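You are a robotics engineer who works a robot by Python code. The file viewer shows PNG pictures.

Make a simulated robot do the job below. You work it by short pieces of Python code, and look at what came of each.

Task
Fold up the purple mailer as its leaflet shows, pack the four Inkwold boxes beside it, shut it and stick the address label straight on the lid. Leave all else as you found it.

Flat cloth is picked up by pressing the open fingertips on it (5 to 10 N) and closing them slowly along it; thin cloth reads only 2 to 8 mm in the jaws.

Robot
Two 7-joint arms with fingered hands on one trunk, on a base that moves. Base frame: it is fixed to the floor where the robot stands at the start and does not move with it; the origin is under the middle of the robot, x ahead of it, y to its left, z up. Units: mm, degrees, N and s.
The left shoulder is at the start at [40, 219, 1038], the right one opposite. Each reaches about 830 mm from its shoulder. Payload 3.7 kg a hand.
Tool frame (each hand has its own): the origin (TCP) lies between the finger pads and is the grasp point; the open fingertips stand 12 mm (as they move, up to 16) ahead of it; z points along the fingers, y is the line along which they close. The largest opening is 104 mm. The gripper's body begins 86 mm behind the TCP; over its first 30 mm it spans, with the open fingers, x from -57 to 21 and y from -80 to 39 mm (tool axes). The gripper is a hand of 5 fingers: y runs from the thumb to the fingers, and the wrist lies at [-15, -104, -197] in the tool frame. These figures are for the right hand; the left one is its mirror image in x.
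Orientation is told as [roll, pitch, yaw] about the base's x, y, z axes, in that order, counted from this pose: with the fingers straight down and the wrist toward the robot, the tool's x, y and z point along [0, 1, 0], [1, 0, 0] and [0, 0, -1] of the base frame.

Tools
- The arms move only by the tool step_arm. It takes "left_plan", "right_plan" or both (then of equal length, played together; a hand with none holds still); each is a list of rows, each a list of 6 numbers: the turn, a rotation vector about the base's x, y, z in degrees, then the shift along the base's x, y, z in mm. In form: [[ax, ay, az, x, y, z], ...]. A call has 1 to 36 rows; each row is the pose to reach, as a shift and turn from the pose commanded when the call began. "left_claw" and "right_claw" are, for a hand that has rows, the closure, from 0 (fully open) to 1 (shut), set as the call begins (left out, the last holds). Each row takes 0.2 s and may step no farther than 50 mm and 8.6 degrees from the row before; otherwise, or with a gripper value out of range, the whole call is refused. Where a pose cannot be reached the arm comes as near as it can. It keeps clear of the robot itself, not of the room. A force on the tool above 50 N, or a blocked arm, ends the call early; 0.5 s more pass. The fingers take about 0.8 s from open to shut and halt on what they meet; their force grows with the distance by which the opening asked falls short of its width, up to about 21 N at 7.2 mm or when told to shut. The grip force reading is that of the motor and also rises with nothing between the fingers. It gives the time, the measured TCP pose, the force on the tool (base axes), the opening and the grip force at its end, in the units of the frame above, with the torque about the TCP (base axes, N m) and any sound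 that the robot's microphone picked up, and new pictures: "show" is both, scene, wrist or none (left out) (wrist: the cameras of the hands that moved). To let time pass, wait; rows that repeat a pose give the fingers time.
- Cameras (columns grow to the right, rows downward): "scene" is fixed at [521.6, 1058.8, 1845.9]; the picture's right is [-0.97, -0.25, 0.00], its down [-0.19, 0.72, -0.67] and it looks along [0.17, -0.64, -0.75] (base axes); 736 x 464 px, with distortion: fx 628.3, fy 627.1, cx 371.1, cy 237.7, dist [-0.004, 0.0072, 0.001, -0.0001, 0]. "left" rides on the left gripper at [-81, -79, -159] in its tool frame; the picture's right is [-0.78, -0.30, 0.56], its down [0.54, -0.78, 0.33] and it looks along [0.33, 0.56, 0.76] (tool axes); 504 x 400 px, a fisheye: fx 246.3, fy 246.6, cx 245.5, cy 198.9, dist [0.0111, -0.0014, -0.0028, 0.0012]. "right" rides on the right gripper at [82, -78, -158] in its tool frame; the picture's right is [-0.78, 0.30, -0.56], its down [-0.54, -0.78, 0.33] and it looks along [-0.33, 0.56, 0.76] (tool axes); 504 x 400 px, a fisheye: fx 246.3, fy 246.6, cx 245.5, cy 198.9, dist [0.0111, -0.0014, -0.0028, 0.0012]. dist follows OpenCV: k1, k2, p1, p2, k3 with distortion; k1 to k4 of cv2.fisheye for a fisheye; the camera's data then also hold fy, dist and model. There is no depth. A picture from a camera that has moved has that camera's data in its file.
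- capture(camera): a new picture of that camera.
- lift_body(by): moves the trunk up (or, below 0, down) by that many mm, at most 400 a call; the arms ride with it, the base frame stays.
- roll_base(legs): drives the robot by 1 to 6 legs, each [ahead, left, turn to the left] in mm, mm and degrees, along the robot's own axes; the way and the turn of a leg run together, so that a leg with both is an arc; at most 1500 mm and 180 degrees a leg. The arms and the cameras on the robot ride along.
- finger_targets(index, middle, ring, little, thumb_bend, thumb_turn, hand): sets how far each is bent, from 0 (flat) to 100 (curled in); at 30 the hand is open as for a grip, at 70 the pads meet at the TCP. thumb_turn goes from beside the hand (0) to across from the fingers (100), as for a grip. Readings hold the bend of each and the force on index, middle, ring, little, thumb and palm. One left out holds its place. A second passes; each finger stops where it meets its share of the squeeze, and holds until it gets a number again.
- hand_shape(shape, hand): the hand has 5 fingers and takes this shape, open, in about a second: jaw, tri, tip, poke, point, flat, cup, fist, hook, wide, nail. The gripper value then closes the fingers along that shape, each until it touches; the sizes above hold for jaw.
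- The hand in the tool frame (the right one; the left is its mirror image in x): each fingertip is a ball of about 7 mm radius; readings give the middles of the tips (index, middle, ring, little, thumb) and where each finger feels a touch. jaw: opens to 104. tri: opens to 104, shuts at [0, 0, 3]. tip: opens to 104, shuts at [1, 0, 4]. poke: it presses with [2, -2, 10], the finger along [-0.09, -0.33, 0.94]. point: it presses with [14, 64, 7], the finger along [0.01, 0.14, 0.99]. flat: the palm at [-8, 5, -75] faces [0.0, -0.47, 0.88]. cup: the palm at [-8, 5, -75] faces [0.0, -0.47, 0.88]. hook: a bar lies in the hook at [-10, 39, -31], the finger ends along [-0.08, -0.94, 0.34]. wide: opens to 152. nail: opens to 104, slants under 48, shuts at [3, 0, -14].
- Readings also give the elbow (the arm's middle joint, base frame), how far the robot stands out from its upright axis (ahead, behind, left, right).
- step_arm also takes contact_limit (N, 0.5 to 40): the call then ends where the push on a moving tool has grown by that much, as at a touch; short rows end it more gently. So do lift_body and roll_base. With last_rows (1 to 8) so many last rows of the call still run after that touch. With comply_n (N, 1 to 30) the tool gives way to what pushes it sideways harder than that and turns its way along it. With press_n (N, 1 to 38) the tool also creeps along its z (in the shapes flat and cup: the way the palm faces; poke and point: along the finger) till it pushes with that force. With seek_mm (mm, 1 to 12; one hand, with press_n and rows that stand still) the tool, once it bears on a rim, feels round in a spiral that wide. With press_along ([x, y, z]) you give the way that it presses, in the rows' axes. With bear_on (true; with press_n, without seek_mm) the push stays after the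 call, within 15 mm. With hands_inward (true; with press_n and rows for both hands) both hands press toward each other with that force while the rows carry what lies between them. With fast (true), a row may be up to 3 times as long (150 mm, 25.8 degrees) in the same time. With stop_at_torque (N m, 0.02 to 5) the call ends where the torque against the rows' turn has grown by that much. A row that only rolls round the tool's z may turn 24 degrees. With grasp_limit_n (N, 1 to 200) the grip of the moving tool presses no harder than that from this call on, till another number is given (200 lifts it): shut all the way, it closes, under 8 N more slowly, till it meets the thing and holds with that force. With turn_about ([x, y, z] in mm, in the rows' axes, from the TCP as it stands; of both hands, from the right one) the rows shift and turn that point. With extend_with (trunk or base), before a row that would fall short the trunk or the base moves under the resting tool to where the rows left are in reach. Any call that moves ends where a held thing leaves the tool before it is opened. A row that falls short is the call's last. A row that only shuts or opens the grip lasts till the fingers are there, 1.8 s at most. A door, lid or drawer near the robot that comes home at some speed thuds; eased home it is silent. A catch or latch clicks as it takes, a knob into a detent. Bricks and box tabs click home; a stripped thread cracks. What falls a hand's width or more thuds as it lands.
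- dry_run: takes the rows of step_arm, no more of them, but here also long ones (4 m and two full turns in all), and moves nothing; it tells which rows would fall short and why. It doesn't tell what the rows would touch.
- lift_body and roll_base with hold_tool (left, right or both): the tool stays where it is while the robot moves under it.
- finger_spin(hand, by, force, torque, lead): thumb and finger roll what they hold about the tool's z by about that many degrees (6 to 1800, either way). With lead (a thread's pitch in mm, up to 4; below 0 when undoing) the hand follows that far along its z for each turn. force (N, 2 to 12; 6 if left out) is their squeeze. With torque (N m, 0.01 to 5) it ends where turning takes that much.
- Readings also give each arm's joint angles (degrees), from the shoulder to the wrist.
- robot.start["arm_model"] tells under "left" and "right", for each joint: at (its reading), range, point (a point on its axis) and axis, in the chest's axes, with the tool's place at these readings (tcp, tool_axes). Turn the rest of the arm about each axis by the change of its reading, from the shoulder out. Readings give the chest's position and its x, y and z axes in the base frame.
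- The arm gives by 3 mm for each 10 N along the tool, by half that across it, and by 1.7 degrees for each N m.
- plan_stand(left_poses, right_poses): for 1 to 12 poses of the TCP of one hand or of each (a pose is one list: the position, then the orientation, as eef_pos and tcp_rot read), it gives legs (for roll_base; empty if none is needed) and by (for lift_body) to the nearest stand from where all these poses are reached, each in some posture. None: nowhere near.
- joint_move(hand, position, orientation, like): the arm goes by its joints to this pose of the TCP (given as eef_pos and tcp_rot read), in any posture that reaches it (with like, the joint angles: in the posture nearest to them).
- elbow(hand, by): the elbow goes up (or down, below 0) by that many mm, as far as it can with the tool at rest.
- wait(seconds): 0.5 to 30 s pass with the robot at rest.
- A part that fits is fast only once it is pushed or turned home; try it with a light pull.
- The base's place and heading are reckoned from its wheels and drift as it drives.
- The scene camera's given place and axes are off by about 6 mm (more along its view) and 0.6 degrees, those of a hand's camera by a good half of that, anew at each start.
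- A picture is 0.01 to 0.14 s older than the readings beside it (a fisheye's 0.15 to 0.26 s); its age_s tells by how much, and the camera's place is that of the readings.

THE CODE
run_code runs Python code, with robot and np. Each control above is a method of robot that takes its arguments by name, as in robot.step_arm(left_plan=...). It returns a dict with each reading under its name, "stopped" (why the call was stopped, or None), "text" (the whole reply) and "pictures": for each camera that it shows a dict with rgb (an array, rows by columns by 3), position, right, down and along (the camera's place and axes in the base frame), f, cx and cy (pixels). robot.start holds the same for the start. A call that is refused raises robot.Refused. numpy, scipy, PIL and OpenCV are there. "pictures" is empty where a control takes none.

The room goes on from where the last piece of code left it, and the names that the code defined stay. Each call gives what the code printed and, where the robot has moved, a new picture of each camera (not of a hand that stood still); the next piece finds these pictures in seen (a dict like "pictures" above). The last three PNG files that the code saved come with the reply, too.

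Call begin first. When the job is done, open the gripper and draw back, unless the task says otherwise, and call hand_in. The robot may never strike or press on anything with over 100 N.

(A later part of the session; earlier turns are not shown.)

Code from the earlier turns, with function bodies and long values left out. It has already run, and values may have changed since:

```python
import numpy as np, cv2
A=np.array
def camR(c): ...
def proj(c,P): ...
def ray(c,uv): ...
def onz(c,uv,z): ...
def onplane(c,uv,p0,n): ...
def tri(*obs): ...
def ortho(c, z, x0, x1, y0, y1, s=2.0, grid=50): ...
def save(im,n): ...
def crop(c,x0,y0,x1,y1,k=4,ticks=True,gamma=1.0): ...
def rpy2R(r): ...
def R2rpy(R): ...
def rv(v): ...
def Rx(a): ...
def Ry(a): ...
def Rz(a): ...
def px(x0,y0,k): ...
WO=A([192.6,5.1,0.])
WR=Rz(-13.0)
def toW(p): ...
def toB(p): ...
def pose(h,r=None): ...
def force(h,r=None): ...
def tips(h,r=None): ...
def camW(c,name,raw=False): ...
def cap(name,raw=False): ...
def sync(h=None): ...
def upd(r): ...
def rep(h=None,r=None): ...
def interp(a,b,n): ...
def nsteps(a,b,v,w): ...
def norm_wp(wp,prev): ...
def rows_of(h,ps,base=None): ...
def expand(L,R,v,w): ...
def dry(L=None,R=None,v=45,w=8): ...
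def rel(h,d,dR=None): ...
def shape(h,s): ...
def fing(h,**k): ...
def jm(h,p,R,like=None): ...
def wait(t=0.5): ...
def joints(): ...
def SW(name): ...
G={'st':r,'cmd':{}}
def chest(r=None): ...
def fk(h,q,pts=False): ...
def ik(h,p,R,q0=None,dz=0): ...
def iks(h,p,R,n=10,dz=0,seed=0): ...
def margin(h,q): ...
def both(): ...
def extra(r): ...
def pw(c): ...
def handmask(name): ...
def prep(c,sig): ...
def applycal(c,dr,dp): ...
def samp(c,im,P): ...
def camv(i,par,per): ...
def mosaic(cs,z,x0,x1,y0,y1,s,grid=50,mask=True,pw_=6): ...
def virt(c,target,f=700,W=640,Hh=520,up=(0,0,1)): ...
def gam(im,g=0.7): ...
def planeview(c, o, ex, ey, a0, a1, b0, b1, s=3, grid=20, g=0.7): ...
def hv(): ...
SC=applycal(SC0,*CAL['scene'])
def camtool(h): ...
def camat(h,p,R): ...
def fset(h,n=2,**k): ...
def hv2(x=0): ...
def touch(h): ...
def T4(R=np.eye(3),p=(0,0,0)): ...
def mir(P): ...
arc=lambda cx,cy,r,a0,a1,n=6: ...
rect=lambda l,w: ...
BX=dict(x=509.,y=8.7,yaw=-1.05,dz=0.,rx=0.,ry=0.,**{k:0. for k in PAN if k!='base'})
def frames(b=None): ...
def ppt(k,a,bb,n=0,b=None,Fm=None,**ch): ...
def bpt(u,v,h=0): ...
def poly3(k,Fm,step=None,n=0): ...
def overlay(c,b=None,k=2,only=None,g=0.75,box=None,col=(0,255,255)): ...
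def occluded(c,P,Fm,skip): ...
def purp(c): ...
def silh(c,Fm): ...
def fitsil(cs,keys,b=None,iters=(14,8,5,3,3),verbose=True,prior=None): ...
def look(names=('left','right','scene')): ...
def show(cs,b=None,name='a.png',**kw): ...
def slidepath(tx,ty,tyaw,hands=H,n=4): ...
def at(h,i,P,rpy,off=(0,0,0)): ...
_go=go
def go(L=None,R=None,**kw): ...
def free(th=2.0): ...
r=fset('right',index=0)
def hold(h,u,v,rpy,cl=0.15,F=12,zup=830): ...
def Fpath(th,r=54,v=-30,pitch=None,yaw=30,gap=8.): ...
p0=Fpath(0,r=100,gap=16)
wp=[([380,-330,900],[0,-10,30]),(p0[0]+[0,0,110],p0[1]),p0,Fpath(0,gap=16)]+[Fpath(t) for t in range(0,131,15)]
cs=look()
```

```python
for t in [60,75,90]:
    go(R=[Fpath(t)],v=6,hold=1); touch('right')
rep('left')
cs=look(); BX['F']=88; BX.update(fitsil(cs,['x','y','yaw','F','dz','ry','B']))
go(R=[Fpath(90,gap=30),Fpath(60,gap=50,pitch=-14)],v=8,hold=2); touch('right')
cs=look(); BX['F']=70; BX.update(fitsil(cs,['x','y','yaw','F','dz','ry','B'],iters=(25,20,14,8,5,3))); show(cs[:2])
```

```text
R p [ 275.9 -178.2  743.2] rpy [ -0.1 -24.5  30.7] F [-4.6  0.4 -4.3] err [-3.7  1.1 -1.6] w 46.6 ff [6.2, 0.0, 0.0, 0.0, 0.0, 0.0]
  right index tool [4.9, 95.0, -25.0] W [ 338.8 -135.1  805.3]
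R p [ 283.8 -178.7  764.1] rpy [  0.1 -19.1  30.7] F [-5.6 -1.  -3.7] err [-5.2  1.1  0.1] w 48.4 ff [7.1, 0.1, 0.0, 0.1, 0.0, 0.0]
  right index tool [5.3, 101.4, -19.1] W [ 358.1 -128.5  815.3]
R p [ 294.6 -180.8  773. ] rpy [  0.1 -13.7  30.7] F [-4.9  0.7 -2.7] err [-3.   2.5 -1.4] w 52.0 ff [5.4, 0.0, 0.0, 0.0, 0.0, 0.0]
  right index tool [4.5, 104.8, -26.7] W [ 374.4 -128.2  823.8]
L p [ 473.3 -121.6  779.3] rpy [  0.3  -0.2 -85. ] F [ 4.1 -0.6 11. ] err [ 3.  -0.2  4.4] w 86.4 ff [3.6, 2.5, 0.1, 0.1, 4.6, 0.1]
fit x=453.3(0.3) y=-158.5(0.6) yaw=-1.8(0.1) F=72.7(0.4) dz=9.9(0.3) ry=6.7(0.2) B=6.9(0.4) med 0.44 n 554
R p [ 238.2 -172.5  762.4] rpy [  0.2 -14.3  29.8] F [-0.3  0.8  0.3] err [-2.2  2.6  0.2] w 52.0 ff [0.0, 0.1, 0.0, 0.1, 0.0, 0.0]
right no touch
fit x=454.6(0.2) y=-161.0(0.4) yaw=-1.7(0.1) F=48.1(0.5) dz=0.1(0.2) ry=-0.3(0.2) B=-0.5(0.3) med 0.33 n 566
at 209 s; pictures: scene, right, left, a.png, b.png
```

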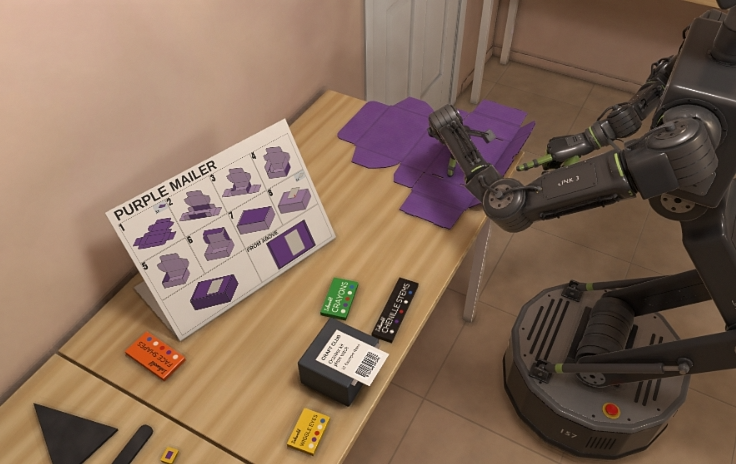

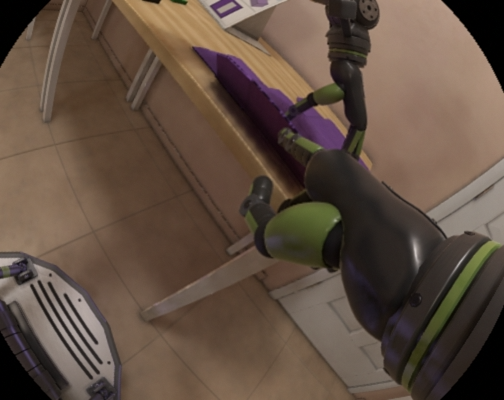

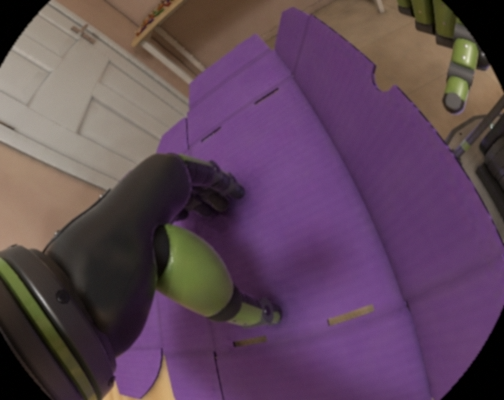

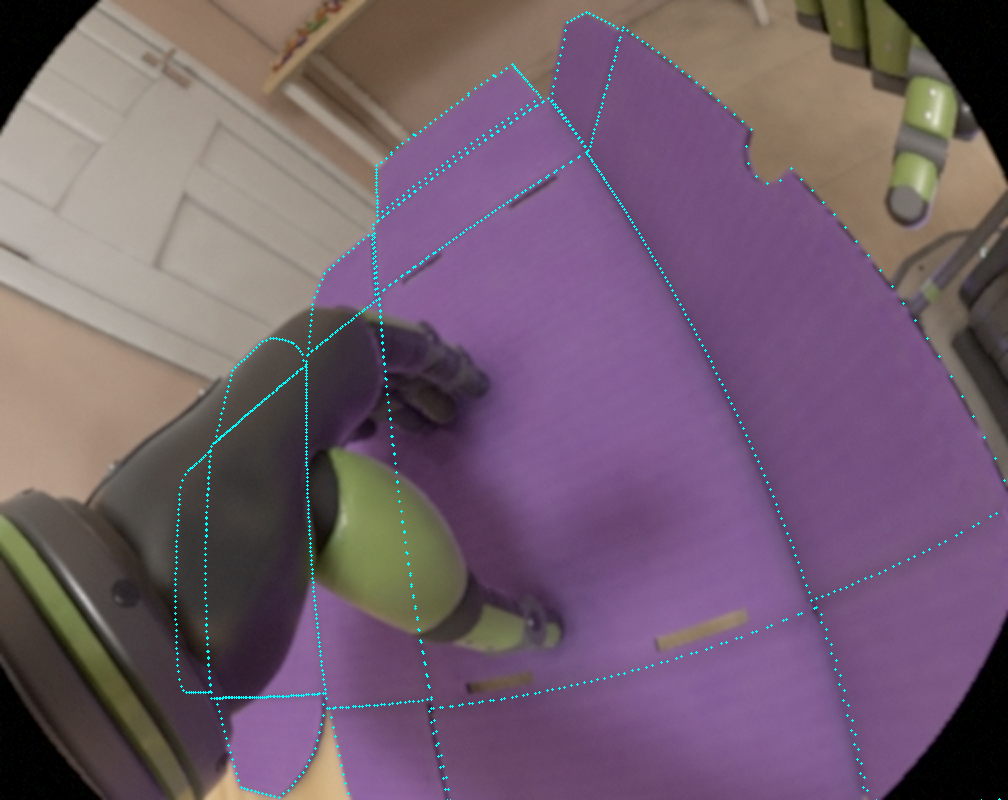

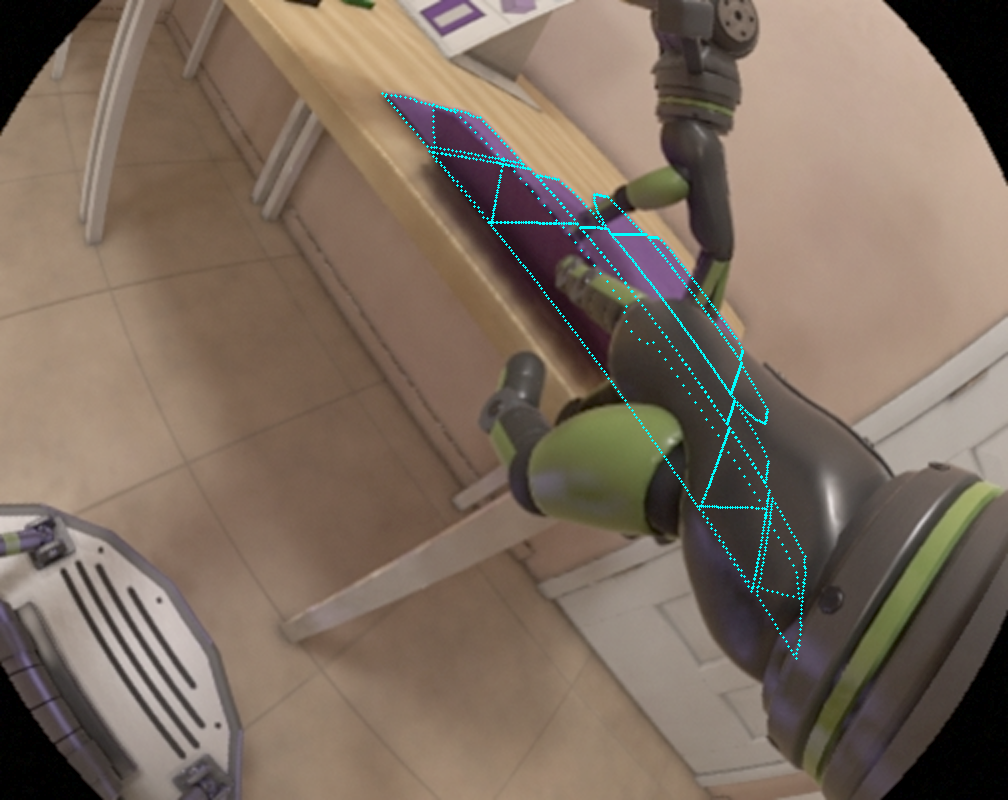

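```python
BX.update(dz=0,ry=0,B=0)
wait(5); cs=look(); BX.update(fitsil(cs,['x','y','yaw','F']))
go(L=[rel('left',[0,0,15])],v=10,quiet=True); free()
hold('left',5,40,[0,0,-88],F=20,zup=790)
def Fpath(th,r=58,v=-30,pitch=None,yaw=25,gap=8.):
    P=ppt('F',r,v,-gap,F=th)
    if pitch is None: pitch=np.interp(th,[0,30,130],[-38,-35,0])
    return at('right',0,P,[0,pitch,yaw])
go(R=[Fpath(45,gap=20),Fpath(50)],v=10,quiet=True)
for t in [70,90,105,120]:
    go(R=[Fpath(t-8),Fpath(t)],v=6,hold=1); touch('right')
rep('left')
cs=look(); BX['F']=112; BX.update(fitsil(cs,['x','y','yaw','F','dz','ry','B'])); show(cs[:1])
go(R=[Fpath(105),Fpath(90,gap=12),Fpath(80,gap=45,pitch=-14)],v=8,hold=2); touch('right')
cs=look(); BX.update(F=85,dz=0,ry=0,B=0); BX.update(fitsil(cs,['x','y','yaw','F'],iters=(25,20,14,8,5,3)))
```

```text
fit x=454.7(0.2) y=-160.8(0.4) yaw=-1.7(0.1) F=47.7(0.4) med 0.35 n 564
  >> stopped in row 2 (left hand): the held thing left the tool; the commanded pose is now the measured one
L p [ 461.6 -120.9  773.5] rpy [  0.6  -1.  -88. ] F [-0.7  4.5 20. ] err [0. 0. 0.] w 86.0 ff [0.0, 13.2, 0.0, 0.0, 8.0, 0.1]
  left middle tool [7.8, 50.0, 11.7] W [ 471.3 -170.7  762.8]
  left thumb tool [-2.9, -59.1, 9.6] W [456.8 -62.1 762.8]
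R p [ 283.3 -172.8  755.6] rpy [ -0.3 -21.2  25.4] F [-2.6  0.  -1.8] err [-1.7 -0.1  0.5] w 51.6 ff [2.8, 0.0, 0.0, 0.0, 0.0, 0.0]
  right index tool [7.9, 104.9, -27.0] W [ 359.4 -127.8  818.7]
R p [ 294.8 -174.7  772.1] rpy [ -0.3 -14.2  25.7] F [-3.7  0.3 -1.5] err [-3.6  1.4  0.4] w 52.2 ff [4.4, 0.0, 0.1, 0.0, 0.0, 0.0]
  right index tool [8.3, 104.6, -25.2] W [ 377.  -125.8  822.1]
R p [ 309.3 -178.1  781.7] rpy [ 0.  -9.1 25.6] F [-3.1  0.8  0.2] err [-0.8  0.1  1.7] w 50.9 ff [4.3, 0.1, 0.1, 0.0, 0.0, 0.0]
  right index tool [7.9, 104.7, -24.2] W [ 395.7 -127.9  822.2]
R p [ 318.6 -181.1  785.7] rpy [-0.1 -3.9 25.5] F [-4.8 -0.6 -0.1] err [-3.8 -1.1  1.5] w 50.9 ff [5.2, 0.1, 0.0, 0.1, 0.0, 0.0]
  right index tool [8.3, 104.6, -24.1] W [ 407.7 -129.3  816.8]
L p [ 462.  -122.6  773.7] rpy [  0.6  -1.  -88.1] F [-0.8  2.5 22.1] err [ 0.4 -1.8  0.2] w 85.4 ff [0.0, 12.1, 0.0, 0.0, 9.5, 0.1]
fit x=453.4(0.1) y=-160.5(0.4) yaw=-1.9(0.0) F=119.2(0.7) dz=0.0(0.2) ry=-0.1(0.1) B=-0.1(0.2) med 0.33 n 628
R p [ 249.5 -173.8  763.5] rpy [ -0.1 -13.7  25.3] F [-0.3 -1.5 -0.3] err [-2.2 -0.1 -0.4] w 51.4 ff [0.1, 0.0, 0.0, 0.0, 0.0, 0.1]
right no touch
fit x=454.7(0.2) y=-161.0(0.4) yaw=-1.8(0.0) F=77.0(0.2) med 0.38 n 626
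at 230 s; pictures: scene, right, left, a.png
```

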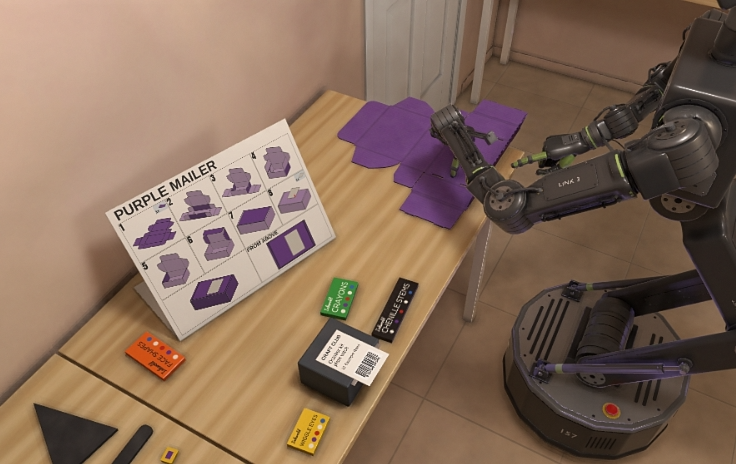

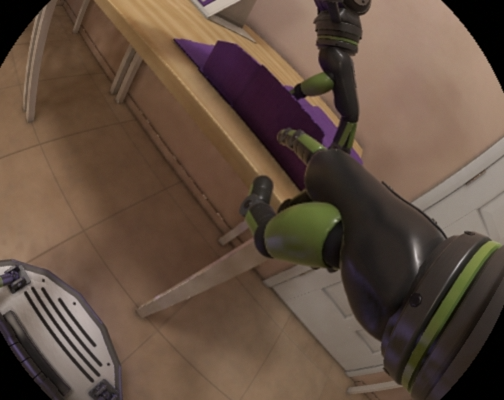

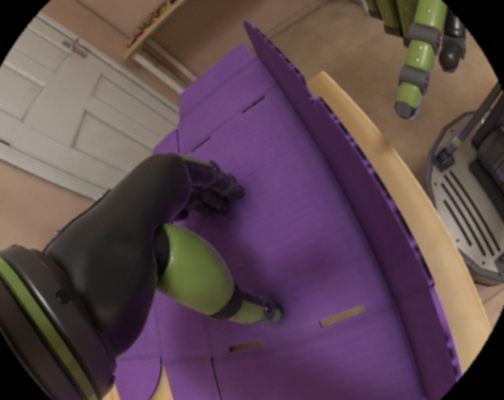

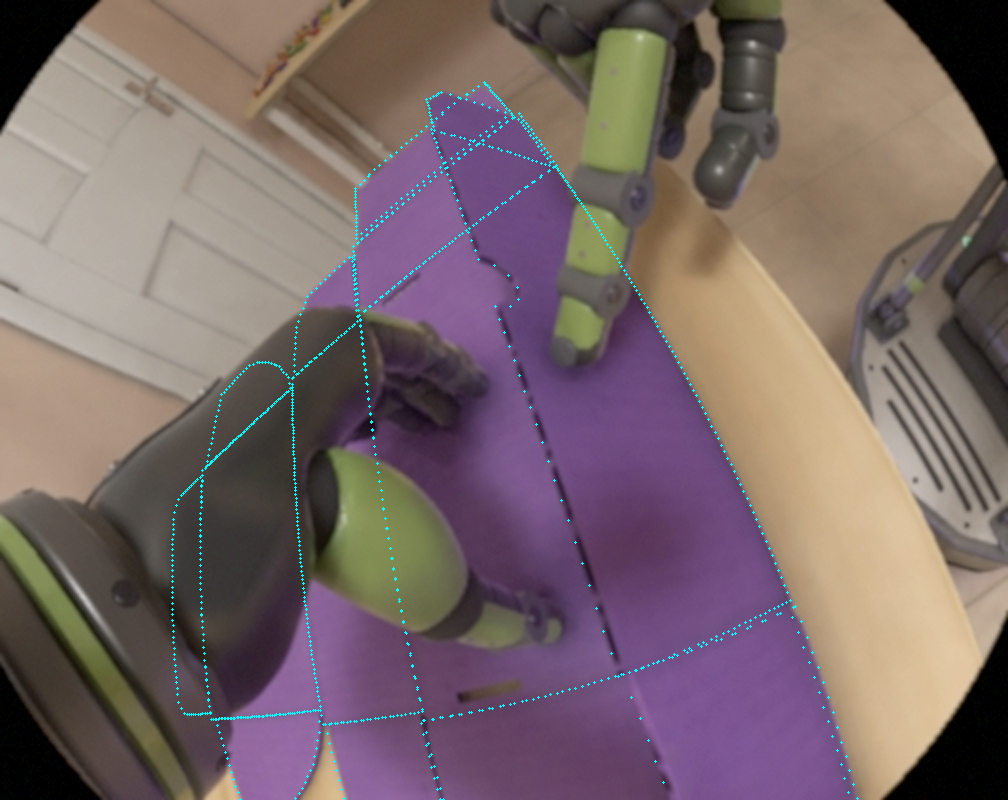

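```python
def Fpath(th,r=58,v=-30,pitch=None,yaw=25,gap=8.):
    P=ppt('F',r,v,-gap,F=th)
    if pitch is None: pitch=np.interp(th,[0,30,130,150],[-38,-35,0,8])
    return at('right',0,P,[0,pitch,yaw])
go(R=[Fpath(75,gap=15),Fpath(90),Fpath(105),Fpath(120)],v=8,quiet=True)
go(R=[Fpath(130),Fpath(140)],v=5,hold=3); touch('right'); rep('left')
cs=look(); BX['F']=138; BX.update(fitsil(cs,['x','y','yaw','F'])); show(cs[:1])
go(R=[Fpath(120),Fpath(105),Fpath(90,gap=12),Fpath(80,gap=45,pitch=-14)],v=8,hold=2); touch('right')
cs=look(); BX.update(F=89); BX.update(fitsil(cs,['x','y','yaw','F']))
```

```text
R p [ 332.7 -182.7  787.6] rpy [-0.2  3.6 25.5] F [-4.8 -0.6  1.9] err [-2.8 -0.1  1.4] w 53.9 ff [4.9, 0.0, 0.0, 0.0, 0.1, 0.0]
  right index tool [10.4, 105.3, -26.8] W [ 424.6 -127.3  807.7]
L p [ 461.1 -124.4  772.7] rpy [  0.6  -1.1 -87.9] F [ 0.7 -0.7 19.1] err [-0.5 -3.5 -0.8] w 86.7 ff [0.0, 9.8, 0.0, 0.0, 9.0, 0.0]
fit x=454.6(0.1) y=-160.1(0.4) yaw=-1.9(0.1) F=135.7(1.1) med 0.57 n 593
R p [ 249.7 -177.   760. ] rpy [  0.2 -13.9  25.3] F [ 0.1  1.  -0.3] err [-0.6 -1.1 -0.2] w 51.0 ff [0.1, 0.0, 0.1, 0.1, 0.1, 0.0]
right no touch
fit x=454.7(0.1) y=-161.3(0.4) yaw=-1.8(0.0) F=88.3(0.1) med 0.3 n 746
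at 238 s; pictures: scene, right, a.png
```

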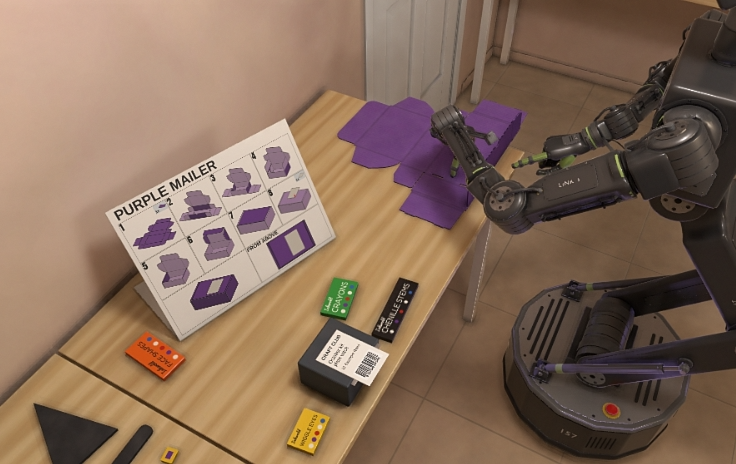

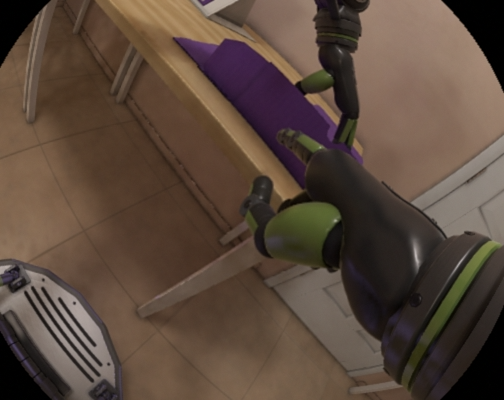

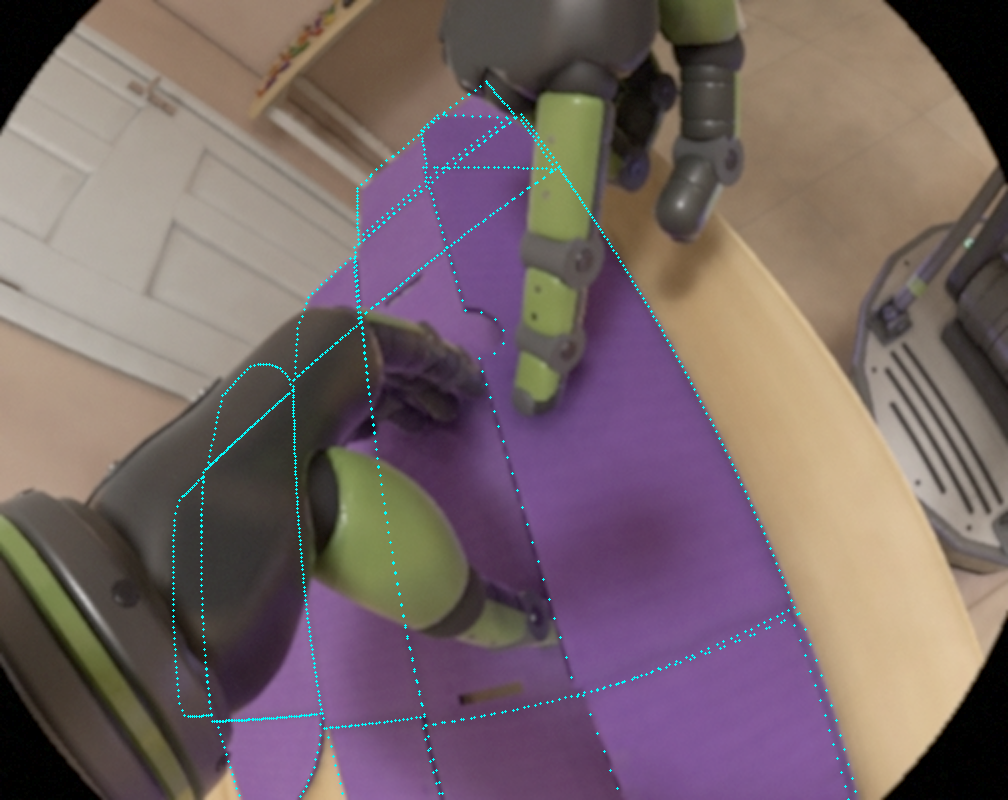

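```python
def Bpath(th,s=56,v=-102,gap=8.,roll=None,tilt=-45):
    P=ppt('B',s,v,-gap,B=th)
    if roll is None: roll=np.interp(th,[0,15,140],[0,0,115])
    R=Rz(BX['yaw'])@Ry(-roll)@rpy2R([0,tilt,90])
    return at('right',0,P,R)
a=Bpath(0,s=75,v=-215,gap=22); 
pre=[at('right',0,[330,-200,900],[0,-20,30]),at('right',0,[480,-370,900],[0,-35,70]),(a[0]+[0,0,140],a[1]),a,Bpath(0,gap=18)]
fold=[Bpath(0),Bpath(12),Bpath(24),Bpath(30,v=-75),Bpath(40,v=-58)]+[Bpath(t,v=-55) for t in (55,70,85,100,120,140)]
dry(R=pre+fold)
q=None
for p,R in pre+fold:
    q,e=ik('right',p,R,q); print(p,R2rpy(R),q,round(e,1),fk('right',q,True)[2][3])
```

```text
right hand would fall short: row 2, 3, 4, 10, 11, 12, 13, 14, 15, 16, 17, 18, 19, 20, 21, 22, 23, 24, 25, 26, 27, 28, 29, 30, 31, 32, 33, 34 (row 2: joint 4 at its end (1 is at the shoulder); short by 25.0 mm and 2.0 degrees; another posture of the arm reaches the last pose; with extend_with the robot looks for a place from which the rows are in reach)
right fingertips at the last pose, as now bent (base frame): [[620.0, -318.0, 804.0], [630.0, -420.0, 845.0], [620.0, -423.0, 857.0], [612.0, -425.0, 867.0], [649.0, -376.0, 817.0]]
[ 264.9 -251.8  844.3] [  0. -20.  30.] [ 29.7  73.2 -77.  143.  -12.7 -38.5  74.5] 26.8 [  53.2 -636.  1048.9]
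[ 469.3 -435.4  824.9] [  0. -35.  70.] [ 54.7  58.4 -75.   57.8 -18.   66.9  72.5] 0.0 [ 146.8 -598.6 1041.4]
[ 608.2 -432.4  794.4] [  0.  -45.   88.2] [ 64.8  28.5 -75.    7.5 -22.5  84.6  60.8] 84.1 [ 258.4 -473.3 1024.9]
[ 608.2 -432.4  654.4] [  0.  -45.   88.2] [ 54.6  25.2 -74.4   7.5 -21.7  70.8  50. ] 122.9 [ 239.4 -456.7  976.3]
[ 592.8 -318.9  658.4] [  0.  -45.   88.2] [ 54.2  17.4 -75.7   7.5 -20.   70.8  51.5] 91.8 [ 249.  -415.3  966.4]
[ 592.8 -318.9  668.4] [  0.  -45.   88.2] [ 54.8  17.6 -75.3   7.5 -20.5  72.   52.3] 88.4 [ 250.8 -416.5  969.6]
[ 593.2 -318.9  680.2] [  0.  -45.   88.2] [ 55.6  17.9 -75.    7.5 -20.9  73.2  53.3] 84.6 [ 253.  -417.8  973.4]
[ 603.3 -319.2  694.6] [-11.6 -44.4  96.4] [ 56.5  17.9 -73.1   7.5 -22.2  73.7  46.6] 79.9 [ 256.  -418.1  978.2]
[ 610.1 -292.4  702.9] [-19.2 -43.4 101.6] [ 57.1  15.7 -72.6   7.5 -22.2  72.7  42.3] 73.5 [ 260.  -406.4  979.3]
[ 618.5 -275.7  717.9] [-31.  -40.6 109.5] [ 57.9  14.4 -71.6   7.5 -22.3  72.7  34.7] 65.9 [ 263.7 -399.4  982.5]
[ 625.5 -272.9  742.1] [-46.6 -34.5 119.1] [ 58.9  14.4 -70.    7.5 -22.4  74.5  22.9] 55.2 [ 266.6 -399.8  987.7]
[ 626.3 -272.9  767. ] [-59.9 -26.7 125.9] [ 59.5  14.8 -67.2   7.5 -23.5  77.5  10.9] 43.3 [ 268.2 -402.4  991.6]
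[ 621.  -272.7  791. ] [-71.3 -17.8 130.2] [ 59.6  15.4 -64.5   7.5 -24.2  81.2  -1.8] 30.6 [ 268.4 -405.6  993.4]
[ 610.1 -272.4  812.8] [-81.6  -8.3 132.6] [ 59.3  15.9 -62.    7.6 -24.7  85.4 -15.1] 18.0 [ 267.3 -409.   992.9]
[ 588.2 -271.7  836.2] [-94.7   4.7 133. ] [ 58.   16.7 -60.1   8.  -23.8  91.1 -33.9] 2.7 [ 263.3 -413.6  988. ]
[ 560.3 -270.8  851. ] [-108.2   17.4  130.4] [ 50.3  27.8 -61.2  32.8 -18.6  81.8 -50. ] 0.0 [ 224.3 -471.   966. ]
at 238 s; pictures: scene
```

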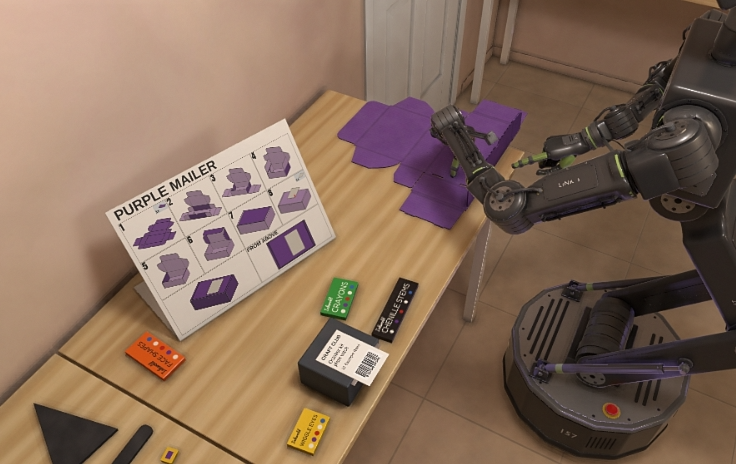

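```python
sc=cap('scene'); print('leg foot',onz(sc,(470,321),0))
save(crop(sc,420,120,736,464,3),'a.png')
_chest=chest
def test_stand(x,y,hd,z,paths):
    global chest
    chest=lambda r=None:(A([x,y,z],float),Rz(hd))
    res={}
    for h,ws in paths.items():
        q=None; worst=0; mg=999; ez=9999
        for p,R in ws:
            q,e=ik(h,p,R if np.shape(R)==(3,3) else rpy2R(R),q); worst=max(worst,e); mg=min(mg,margin(h,q)); ez=min(ez,fk(h,q,True)[2][3][2])
        res[h]=(round(worst,1),round(mg),round(ez))
    chest=_chest
    return res
Lh=[(bpt(5,40,12),[0,0,-88]),(bpt(-70,-50,12),[0,-10,0])]
for st_ in [(20,-115,20,970),(20,-115,25,1000),(30,-115,20,940),(0,-140,25,960),(50,-70,15,940),(0,-200,30,980)]:
    print(st_,test_stand(*st_,{'right':pre[1:]+fold,'left':Lh}))
```

```text
leg foot [ 375.1 -203.3    0. ]
(20, -115, 20, 970) {'right': (np.float64(19.3), 6, 848), 'left': (np.float64(0.0), 4, 916)}
(20, -115, 25, 1000) {'right': (np.float64(22.9), 6, 865), 'left': (np.float64(0.0), 2, 940)}
(30, -115, 20, 940) {'right': (np.float64(7.4), 3, 829), 'left': (np.float64(0.0), 4, 904)}
(0, -140, 25, 960) {'right': (np.float64(13.7), 6, 841), 'left': (np.float64(0.0), 6, 927)}
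(50, -70, 15, 940) {'right': (np.float64(19.3), 1, 834), 'left': (np.float64(5.4), 1, 899)}
(0, -200, 30, 980) {'right': (np.float64(0.0), 16, 861), 'left': (np.float64(0.0), 13, 937)}
at 238 s; pictures: a.png
```

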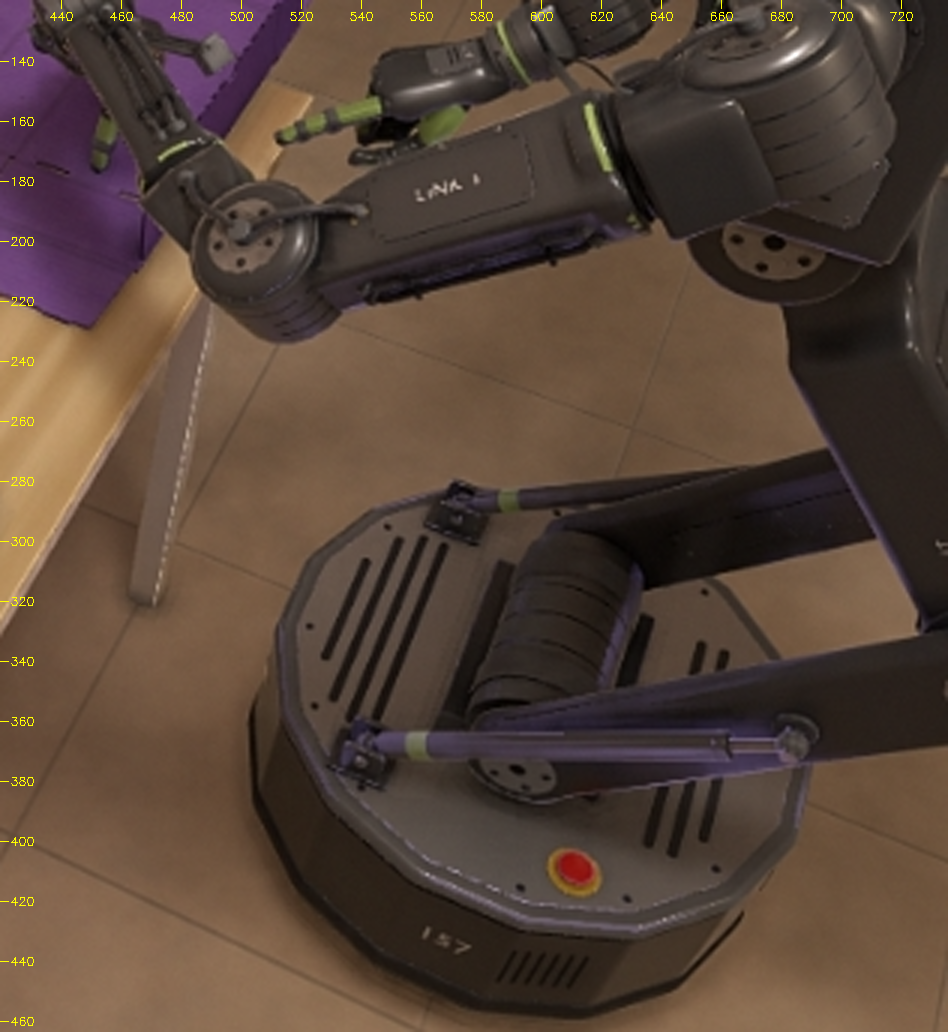

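```python
def basepose():
    x,y,h=G['st']['robot x, y, heading']; p=toW([x,y,0]); return p[0],p[1],h+13.0
def drive_to(x,y,hd,**kw):
    x0,y0,h0=basepose(); d=Rz(-h0)@A([x-x0,y-y0,0])
    legs=[]
    if np.hypot(d[0],d[1])>3: legs.append([float(d[0]),float(d[1]),0])
    if abs(hd-h0)>0.7: legs.append([0,0,float(hd-h0)])
    r=upd(robot.roll_base(legs=legs,**kw)); extra(r); sync(); print('base',np.round(basepose(),1))
def trunk(z,**kw):
    r=upd(robot.lift_body(by=float(z-G['st']['chest position'][2]),**kw)); extra(r); sync(); print('chest z',r['chest position'][2])
go(L=[rel('left',[0,0,12])],v=6,lc=0.1,quiet=True); free()
go(L=[rel('left',[0,0,100]),([420,-80,950],[0,0,-60])],R=[rel('right',[0,0,40]),([380,-330,950],[0,0,40])],v=25); free()
drive_to(10,-220,30)
go(L=[([430,-70,930],[0,0,-40])],R=[([450,-330,930],[0,0,55])],v=25)
trunk(985,hold_tool='both'); joints(); rep()
cs=look(); 
for c in cs: fitsil([c],['x','y','yaw'])
BX.update(fitsil(cs[:2],['x','y','yaw']))
```

```text
>> right hand out of reach, approached as far as the arm can: row 5 (row 5: joint 4 at its end (1 is at the shoulder); short by 13.0 mm and 1.0 degrees)
L p [ 457.6 -117.9  878.1] rpy [  0.   -0.1 -85.5] F [-0.4  0.2  0.2] err [ 37.6 -37.9 -71.9] w 92.6 ff [0.0, 0.0, 0.0, 0.1, 0.0, 0.0]
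R p [ 256.7 -182.9  804.6] rpy [ -0.3 -13.2  25.9] F [-0.   0.1  0.2] err [-123.3  147.1 -145.4] w 51.0 ff [0.1, 0.1, 0.0, 0.0, 0.0, 0.1]
base [   8.1 -219.4   30.2]
  >> right hand out of reach, approached as far as the arm can: row 1 (row 1: joint 4 at its end (1 is at the shoulder); short by 23.0 mm and 1.0 degrees)
L p [438.6  20.6 881.6] rpy [ -0.   -0.1 -54.2] F [ 0.2 -0.5 -1.5] err [  8.6  90.6 -48.4] w 92.6 ff [0.0, 0.1, 0.0, 0.0, 0.0, 0.0]
R p [ 302.9 -126.7  804.8] rpy [ -0.3 -13.3  56.3] F [ 0.3 -0.7 -0.2] err [-147.1  203.3 -125.2] w 51.0 ff [0.0, 0.0, 0.1, 0.1, 0.0, 0.0]
  >> right hand out of reach, approached as far as the arm can: row 1
chest z 1140.6
left [60.3, 20.4, -56.3, 85.7, 78.6, -75.7, -31.5] elbow [ 118.8  203.9 1000.3]
right [15.5, 43.0, -66.5, 143.7, -8.3, -74.9, 53.2] elbow [ 319.8 -530.   908.5]
chest [  11.8 -221.2 1140.6]
L p [438.6  20.8 881.6] rpy [ -0.   -0.1 -54.2] F [-0.4  0.3 -0.6] err [0. 0. 0.] w 92.6 ff [0.0, 0.0, 0.1, 0.1, 0.0, 0.0]
R p [ 302.2 -127.   804.6] rpy [ -0.3 -13.3  56.3] F [-0.2 -0.4  0.9] err [0. 0. 0.] w 51.0 ff [0.0, 0.0, 0.0, 0.0, 0.1, 0.0]
fit x=455.1(0.1) y=-166.1(0.4) yaw=-2.3(0.1) med 0.37 n 332
fit x=453.0(0.3) y=-165.7(1.0) yaw=-2.3(0.1) med 0.3 n 120
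fit x=454.5(0.3) y=-161.7(0.5) yaw=-1.7(0.1) med 0.32 n 321
fit x=454.9(0.1) y=-166.0(0.3) yaw=-2.3(0.1) med 0.49 n 452
at 245 s; pictures: scene, right, left
```

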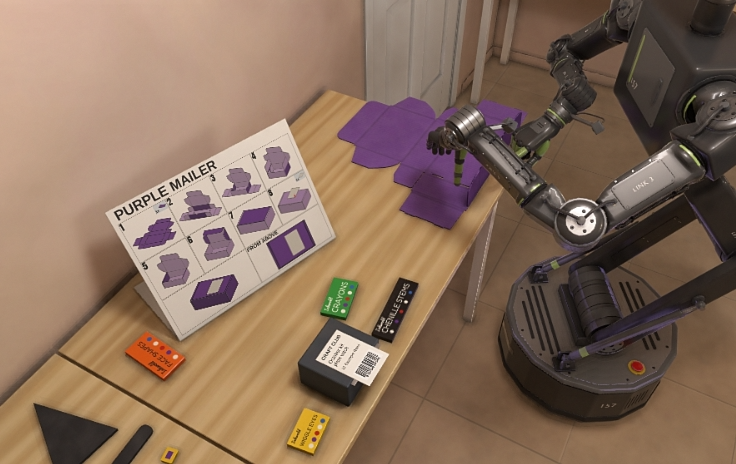

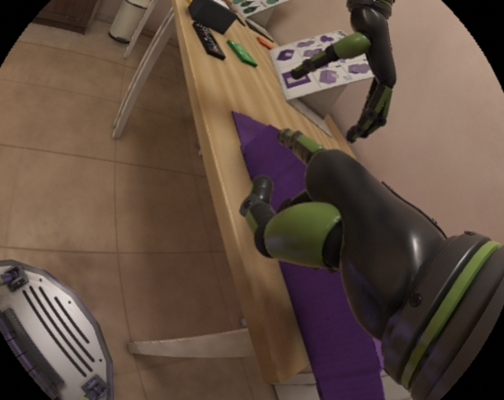

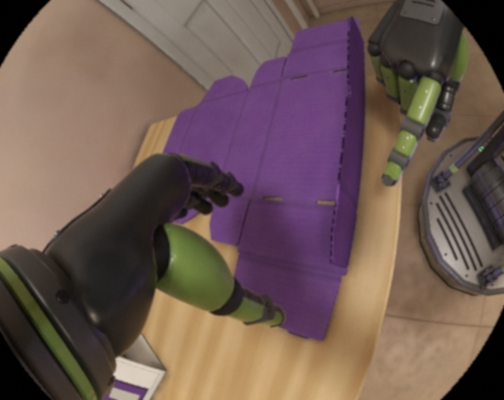

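```python
_camW=camW
def camW(c,name,raw=False):
    if name=='scene':
        d=dict(SC); d['rgb']=c['rgb']; d['name']='scene'; return d
    return _camW(c,name,raw)
def redrift(bh,bs):
    """bh: box pose by hand cams, bs: by scene cam"""
    global WO,WR
    D=Rz(bs['yaw']-bh['yaw']); ch=A([bh['x'],bh['y'],0]); cs_=A([bs['x'],bs['y'],0])
    WRn=WR@D.T; WO=WO+WR@ch-WRn@cs_; WR=WRn; sync()
    print('drift',cs_-ch,round(bs['yaw']-bh['yaw'],2))
def basepose():
    x,y,h=G['st']['robot x, y, heading']; p=toW([x,y,0]); return p[0],p[1],h-np.degrees(np.arctan2(WR[1,0],WR[0,0]))
class Stop(Exception): pass
def go(L=None,R=None,ok=False,**kw):
    r=_go(L=L,R=R,**kw)
    if r['stopped'] and not ok and not ('contact_limit' in kw and 'force on the tool changed' in r['stopped']) and 'held thing left' not in r['stopped']:
        raise Stop(r['stopped'])
    return r
bs=fitsil(cs[2:],['x','y','yaw']); bh=fitsil(cs[:2],['x','y','yaw']); redrift(bh,bs); BX.update(bs)
print(tips('right')[0])
wpR=[rel('right',[0,0,0],Rz(0))]
p,R=G['cmd']['right']
w1=[([305,-115,860],[0,0,56]),([350,-120,900],[0,5,60]),([470,-300,920],[0,-5,70])]
w1L=[([440,60,930],[0,0,-40])]
dry(R=w1,L=w1L)
```

```text
fit x=454.5(0.3) y=-161.7(0.5) yaw=-1.7(0.1) med 0.32 n 321
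fit x=454.9(0.1) y=-166.0(0.3) yaw=-2.3(0.1) med 0.49 n 452
drift [-0.4  4.4  0. ] 0.58
[339.2 -43.4 850.3]
right hand would fall short: row 1, 2, 3, 4, 5, 6, 7, 8, 9 (row 1: joint 4 at its end (1 is at the shoulder); short by 27.0 mm and 6.0 degrees; another posture of the arm reaches the last pose; with extend_with the robot looks for a place from which the rows are in reach)
left fingertips at the last pose, as now bent (base frame): [[665.0, -86.0, 927.0], [678.0, -76.0, 928.0], [692.0, -66.0, 931.0], [704.0, -56.0, 948.0], [604.0, 5.0, 928.0]]
right fingertips at the last pose, as now bent (base frame): [[624.0, -312.0, 951.0], [584.0, -412.0, 975.0], [595.0, -423.0, 981.0], [604.0, -430.0, 985.0], [582.0, -364.0, 948.0]]
at 245 s; pictures: scene
```

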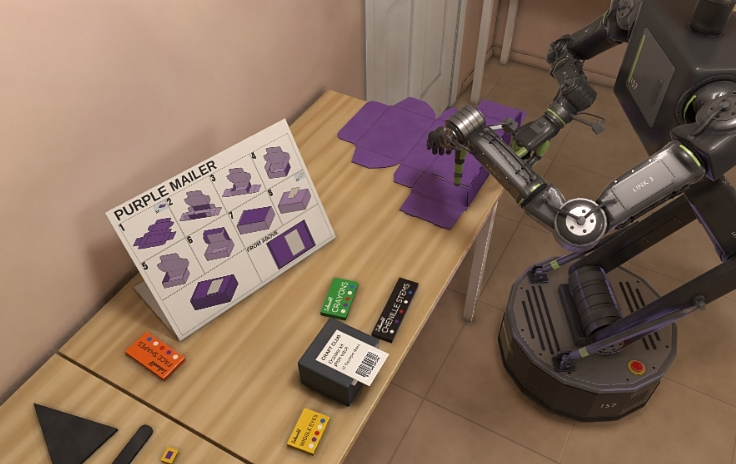

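```python
trunk(1220); rep()
w1=[([390,-130,880],[0,-13,56]),([480,-330,880],[0,-20,70])]
w1L=[([440,40,950],[0,0,-45]),([440,20,930],[0,0,-45])]
go(R=w1,L=w1L,v=25)
trunk(985,hold_tool='both'); joints(); rep()
```

```text
chest z 1219.6
L p [437.4  25.3 961. ] rpy [  0.   -0.1 -53.6] F [ 0.4 -0.3 -0.2] err [0. 0. 0.] w 92.6 ff [0.0, 0.0, 0.0, 0.0, 0.1, 0.1]
R p [ 301.4 -124.1  882.2] rpy [ -0.3 -13.2  56.9] F [ 0.7 -0.2  0.1] err [0. 0. 0.] w 51.0 ff [0.1, 0.0, 0.0, 0.0, 0.1, 0.1]
L p [440.5  20.2 930.6] rpy [  0.   -0.2 -44.5] F [-0.2  0.8 -0.4] err [0.5 0.2 0.6] w 92.6 ff [0.1, 0.0, 0.0, 0.0, 0.0, 0.1]
R p [ 480.7 -330.   882.6] rpy [  0.1 -20.   69.8] F [ 0.1 -0.7 -0.2] err [ 0.7 -0.   2.6] w 50.8 ff [0.0, 0.0, 0.0, 0.1, 0.0, 0.0]
chest z 986.2
left [81.7, 15.9, -48.6, 84.7, 84.3, -91.1, -11.4] elbow [161.9 208.5 952.2]
right [-43.3, 67.7, 66.2, 128.9, 107.8, -61.7, -19.3] elbow [ 255.1 -681.2  904.9]
chest [  12.7 -222.3  986.2]
L p [440.7  19.9 933.4] rpy [  0.   -0.2 -44.5] F [-0.7  0.2 -0.4] err [0. 0. 0.] w 92.6 ff [0.0, 0.0, 0.0, 0.1, 0.0, 0.1]
R p [ 479.9 -329.9  882.1] rpy [  0.1 -20.   69.8] F [-0.5 -0.2  0. ] err [0. 0. 0.] w 50.8 ff [0.0, 0.0, 0.0, 0.0, 0.0, 0.1]
at 256 s; pictures: scene, right, left
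```

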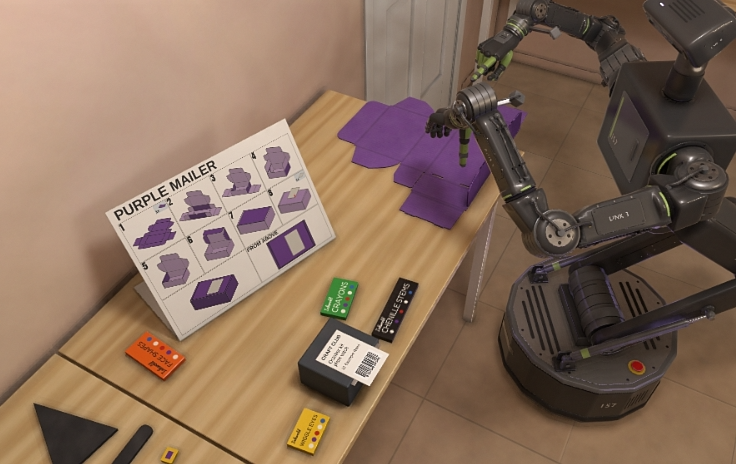

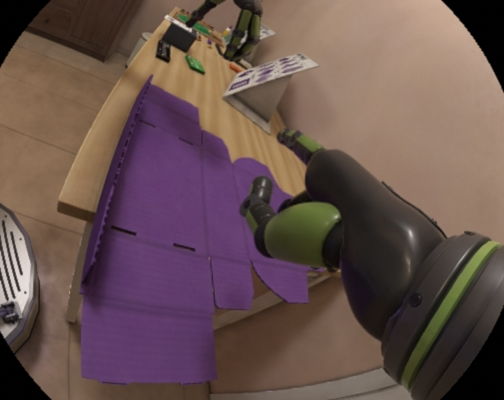

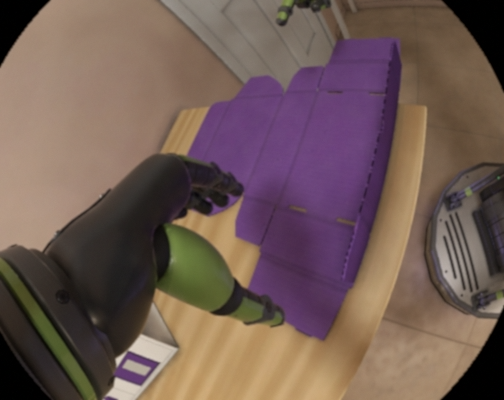

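```python
cs=look()
for c in cs: fitsil([c],['x','y','yaw'])
BX.update(fitsil(cs[:2],['x','y','yaw','F']))
a=Bpath(0,s=75,v=-215,gap=22)
pre=[(a[0]+[0,0,160],a[1]),a,Bpath(0,gap=18)]
fold=[Bpath(0),Bpath(12),Bpath(24),Bpath(30,v=-75),Bpath(40,v=-58)]+[Bpath(t,v=-55) for t in (55,70,85,100,120,140)]
dry(R=pre+fold)
p=bpt(-12,15); dry(L=[([p[0],p[1],900],[0,0,-60]),([p[0],p[1],775],None)])
```

```text
fit x=454.2(0.1) y=-160.8(0.4) yaw=-1.8(0.1) med 0.34 n 346
fit x=453.4(0.1) y=-161.5(0.2) yaw=-2.0(0.1) med 0.49 n 448
fit x=454.2(0.3) y=-161.4(0.5) yaw=-1.8(0.1) med 0.28 n 291
fit x=453.9(0.1) y=-161.4(0.2) yaw=-2.0(0.0) F=87.1(0.2) med 0.39 n 799
every row is in reach
right fingertips at the last pose, as now bent (base frame): [[620.0, -322.0, 804.0], [628.0, -424.0, 845.0], [618.0, -427.0, 857.0], [610.0, -428.0, 867.0], [648.0, -380.0, 817.0]]
every row is in reach
left fingertips at the last pose, as now bent (base frame): [[599.0, -293.0, 769.0], [615.0, -289.0, 770.0], [632.0, -284.0, 773.0], [646.0, -280.0, 790.0], [574.0, -187.0, 770.0]]
at 256 s; pictures: scene
```

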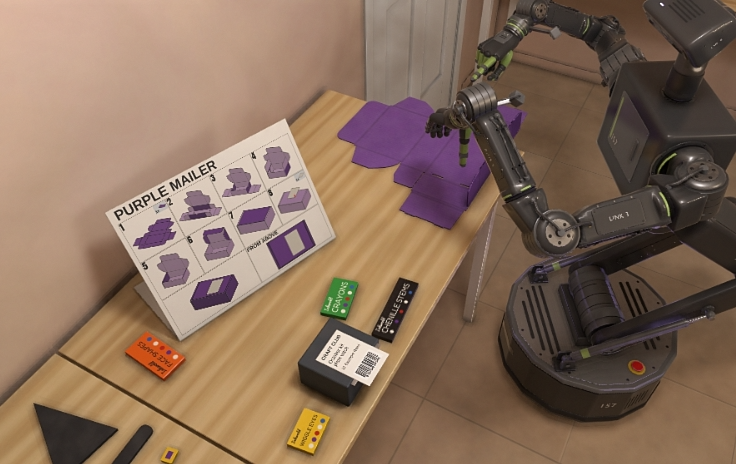

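```python
go(R=pre[:2],v=25); joints()
hold('left',-12,10,[0,0,-62],F=20,zup=880)
cs=look(); BX.update(fitsil(cs,['x','y','yaw']))
go(R=[Bpath(0,gap=20,v=-160),Bpath(0,gap=20,v=-108)],v=10,contact_limit=3); touch('right'); print(tips('right')[0])
```

```text
R p [ 607.5 -432.   653.3] rpy [  0.  -45.2  88.1] F [ 0.3  0.5 -0.2] err [ 0.8  0.8 -1.1] w 50.8 ff [0.0, 0.1, 0.0, 0.0, 0.0, 0.0]
left [81.5, 16.1, -48.6, 84.9, 84.3, -91.0, -11.4] elbow [158.4 207.6 955.1]
right [13.9, 52.3, 6.7, 39.7, 129.2, -97.5, -105.7] elbow [ 340.2 -573.   803.2]
chest [  12.2 -221.8  986.5]
L p [ 439.8 -150.8  772.8] rpy [  0.5  -1.2 -62.1] F [-2.7  2.4 19.3] err [0. 0. 0.] w 87.9 ff [0.0, 12.1, 0.0, 0.1, 7.7, 0.0]
  left middle tool [8.4, 52.0, 12.4] W [ 471.8 -193.   761.6]
  left thumb tool [-2.5, -59.3, 10.2] W [410.1 -99.7 761.3]
fit x=454.7(0.1) y=-162.0(0.4) yaw=-1.7(0.1) med 0.4 n 561
R p [ 592.5 -325.8  656.3] rpy [ -0.1 -45.3  88.6] F [-0.7 -0.2 -0.2] err [-0.3 -0.6 -0.1] w 50.8 ff [0.1, 0.0, 0.1, 0.0, 0.0, 0.0]
right no touch
[ 581.4 -274.9  741.8]
at 270 s; pictures: scene, right, left
```

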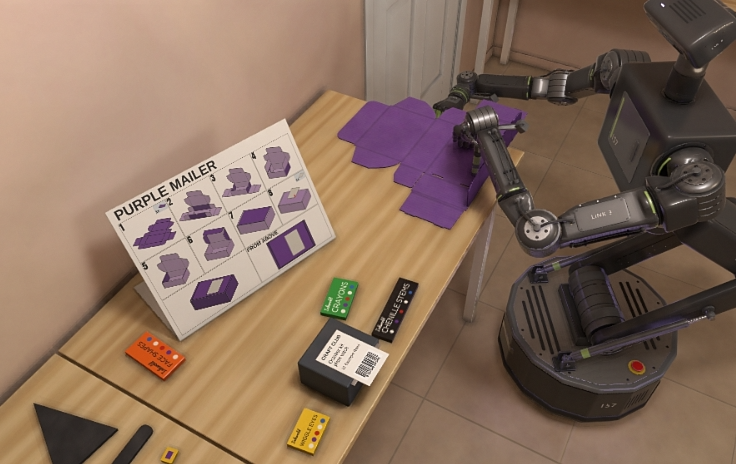

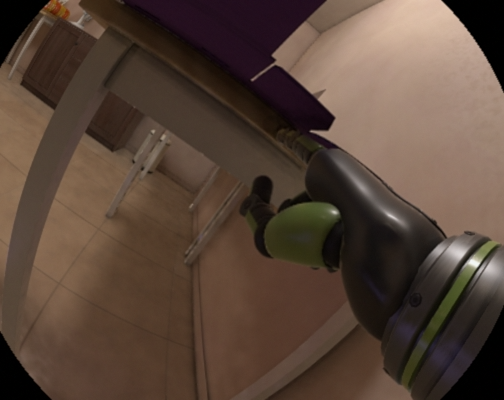

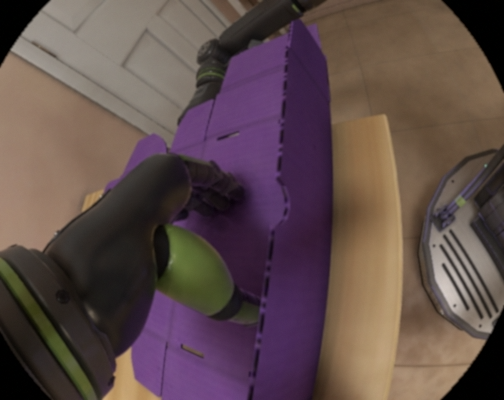

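```python
go(R=[Bpath(0,gap=18,v=-102)],v=3,contact_limit=3); touch('right')
for w_ in [Bpath(0),Bpath(10),Bpath(24),Bpath(32,v=-80),Bpath(42,v=-62)]:
    go(R=[w_],v=5,hold=1); touch('right')
cs=look(); BX['B']=40; BX.update(fitsil(cs,['x','y','yaw','B','lid'],iters=(20,14,8,5,3))); show(cs[:1])
```

```text
R p [ 593.4 -320.3  657.9] rpy [ -0.2 -45.3  88.7] F [-0.4  0.2  1.1] err [ 0.4 -1.  -0.5] w 50.8 ff [0.0, 0.0, 0.0, 0.1, 0.0, 0.1]
right no touch
R p [ 592.4 -319.6  666.4] rpy [ -0.1 -45.3  88.6] F [0.  0.  0.7] err [-0.6 -0.3 -2. ] w 50.8 ff [0.0, 0.1, 0.0, 0.0, 0.0, 0.0]
right no touch
R p [ 594.1 -319.6  675.6] rpy [ -0.5 -45.   88.9] F [-0.9 -0.7 -2.8] err [ 0.5 -0.3 -2.7] w 51.8 ff [2.9, 0.0, 0.0, 0.0, 0.1, 0.0]
  right index tool [16.4, 100.4, -31.9] W [ 578.4 -270.7  769. ]
R p [ 604.8 -318.8  691.7] rpy [-11.7 -44.3  96.7] F [ 1.2 -1.6 -5. ] err [ 1.2  0.8 -2.9] w 49.5 ff [5.3, 0.0, 0.0, 0.0, 0.0, 0.1]
  right index tool [16.0, 98.1, -28.7] W [ 577.3 -268.8  778. ]
R p [ 614.3 -296.7  705.2] rpy [-22.  -43.2 103.7] F [ 2.7 -2.3 -4. ] err [ 2.3  1.1 -0.6] w 47.1 ff [4.1, 0.0, 0.0, 0.1, 0.0, 0.1]
  right index tool [12.8, 71.5, -56.6] W [ 577.5 -285.6  788.9]
R p [ 623.1 -279.9  720.5] rpy [-33.4 -40.  111.3] F [ 4.4  0.1 -2.2] err [ 3.2  0.2 -0.5] w 47.6 ff [4.3, 0.1, 0.0, 0.1, 0.0, 0.0]
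  right index tool [20.0, 95.8, -25.5] W [ 570.2 -228.8  790. ]
fit x=454.5(0.1) y=-162.4(0.5) yaw=-1.8(0.1) B=33.1(0.4) lid=6.0(0.6) med 0.4 n 559
at 279 s; pictures: scene, right, a.png
```

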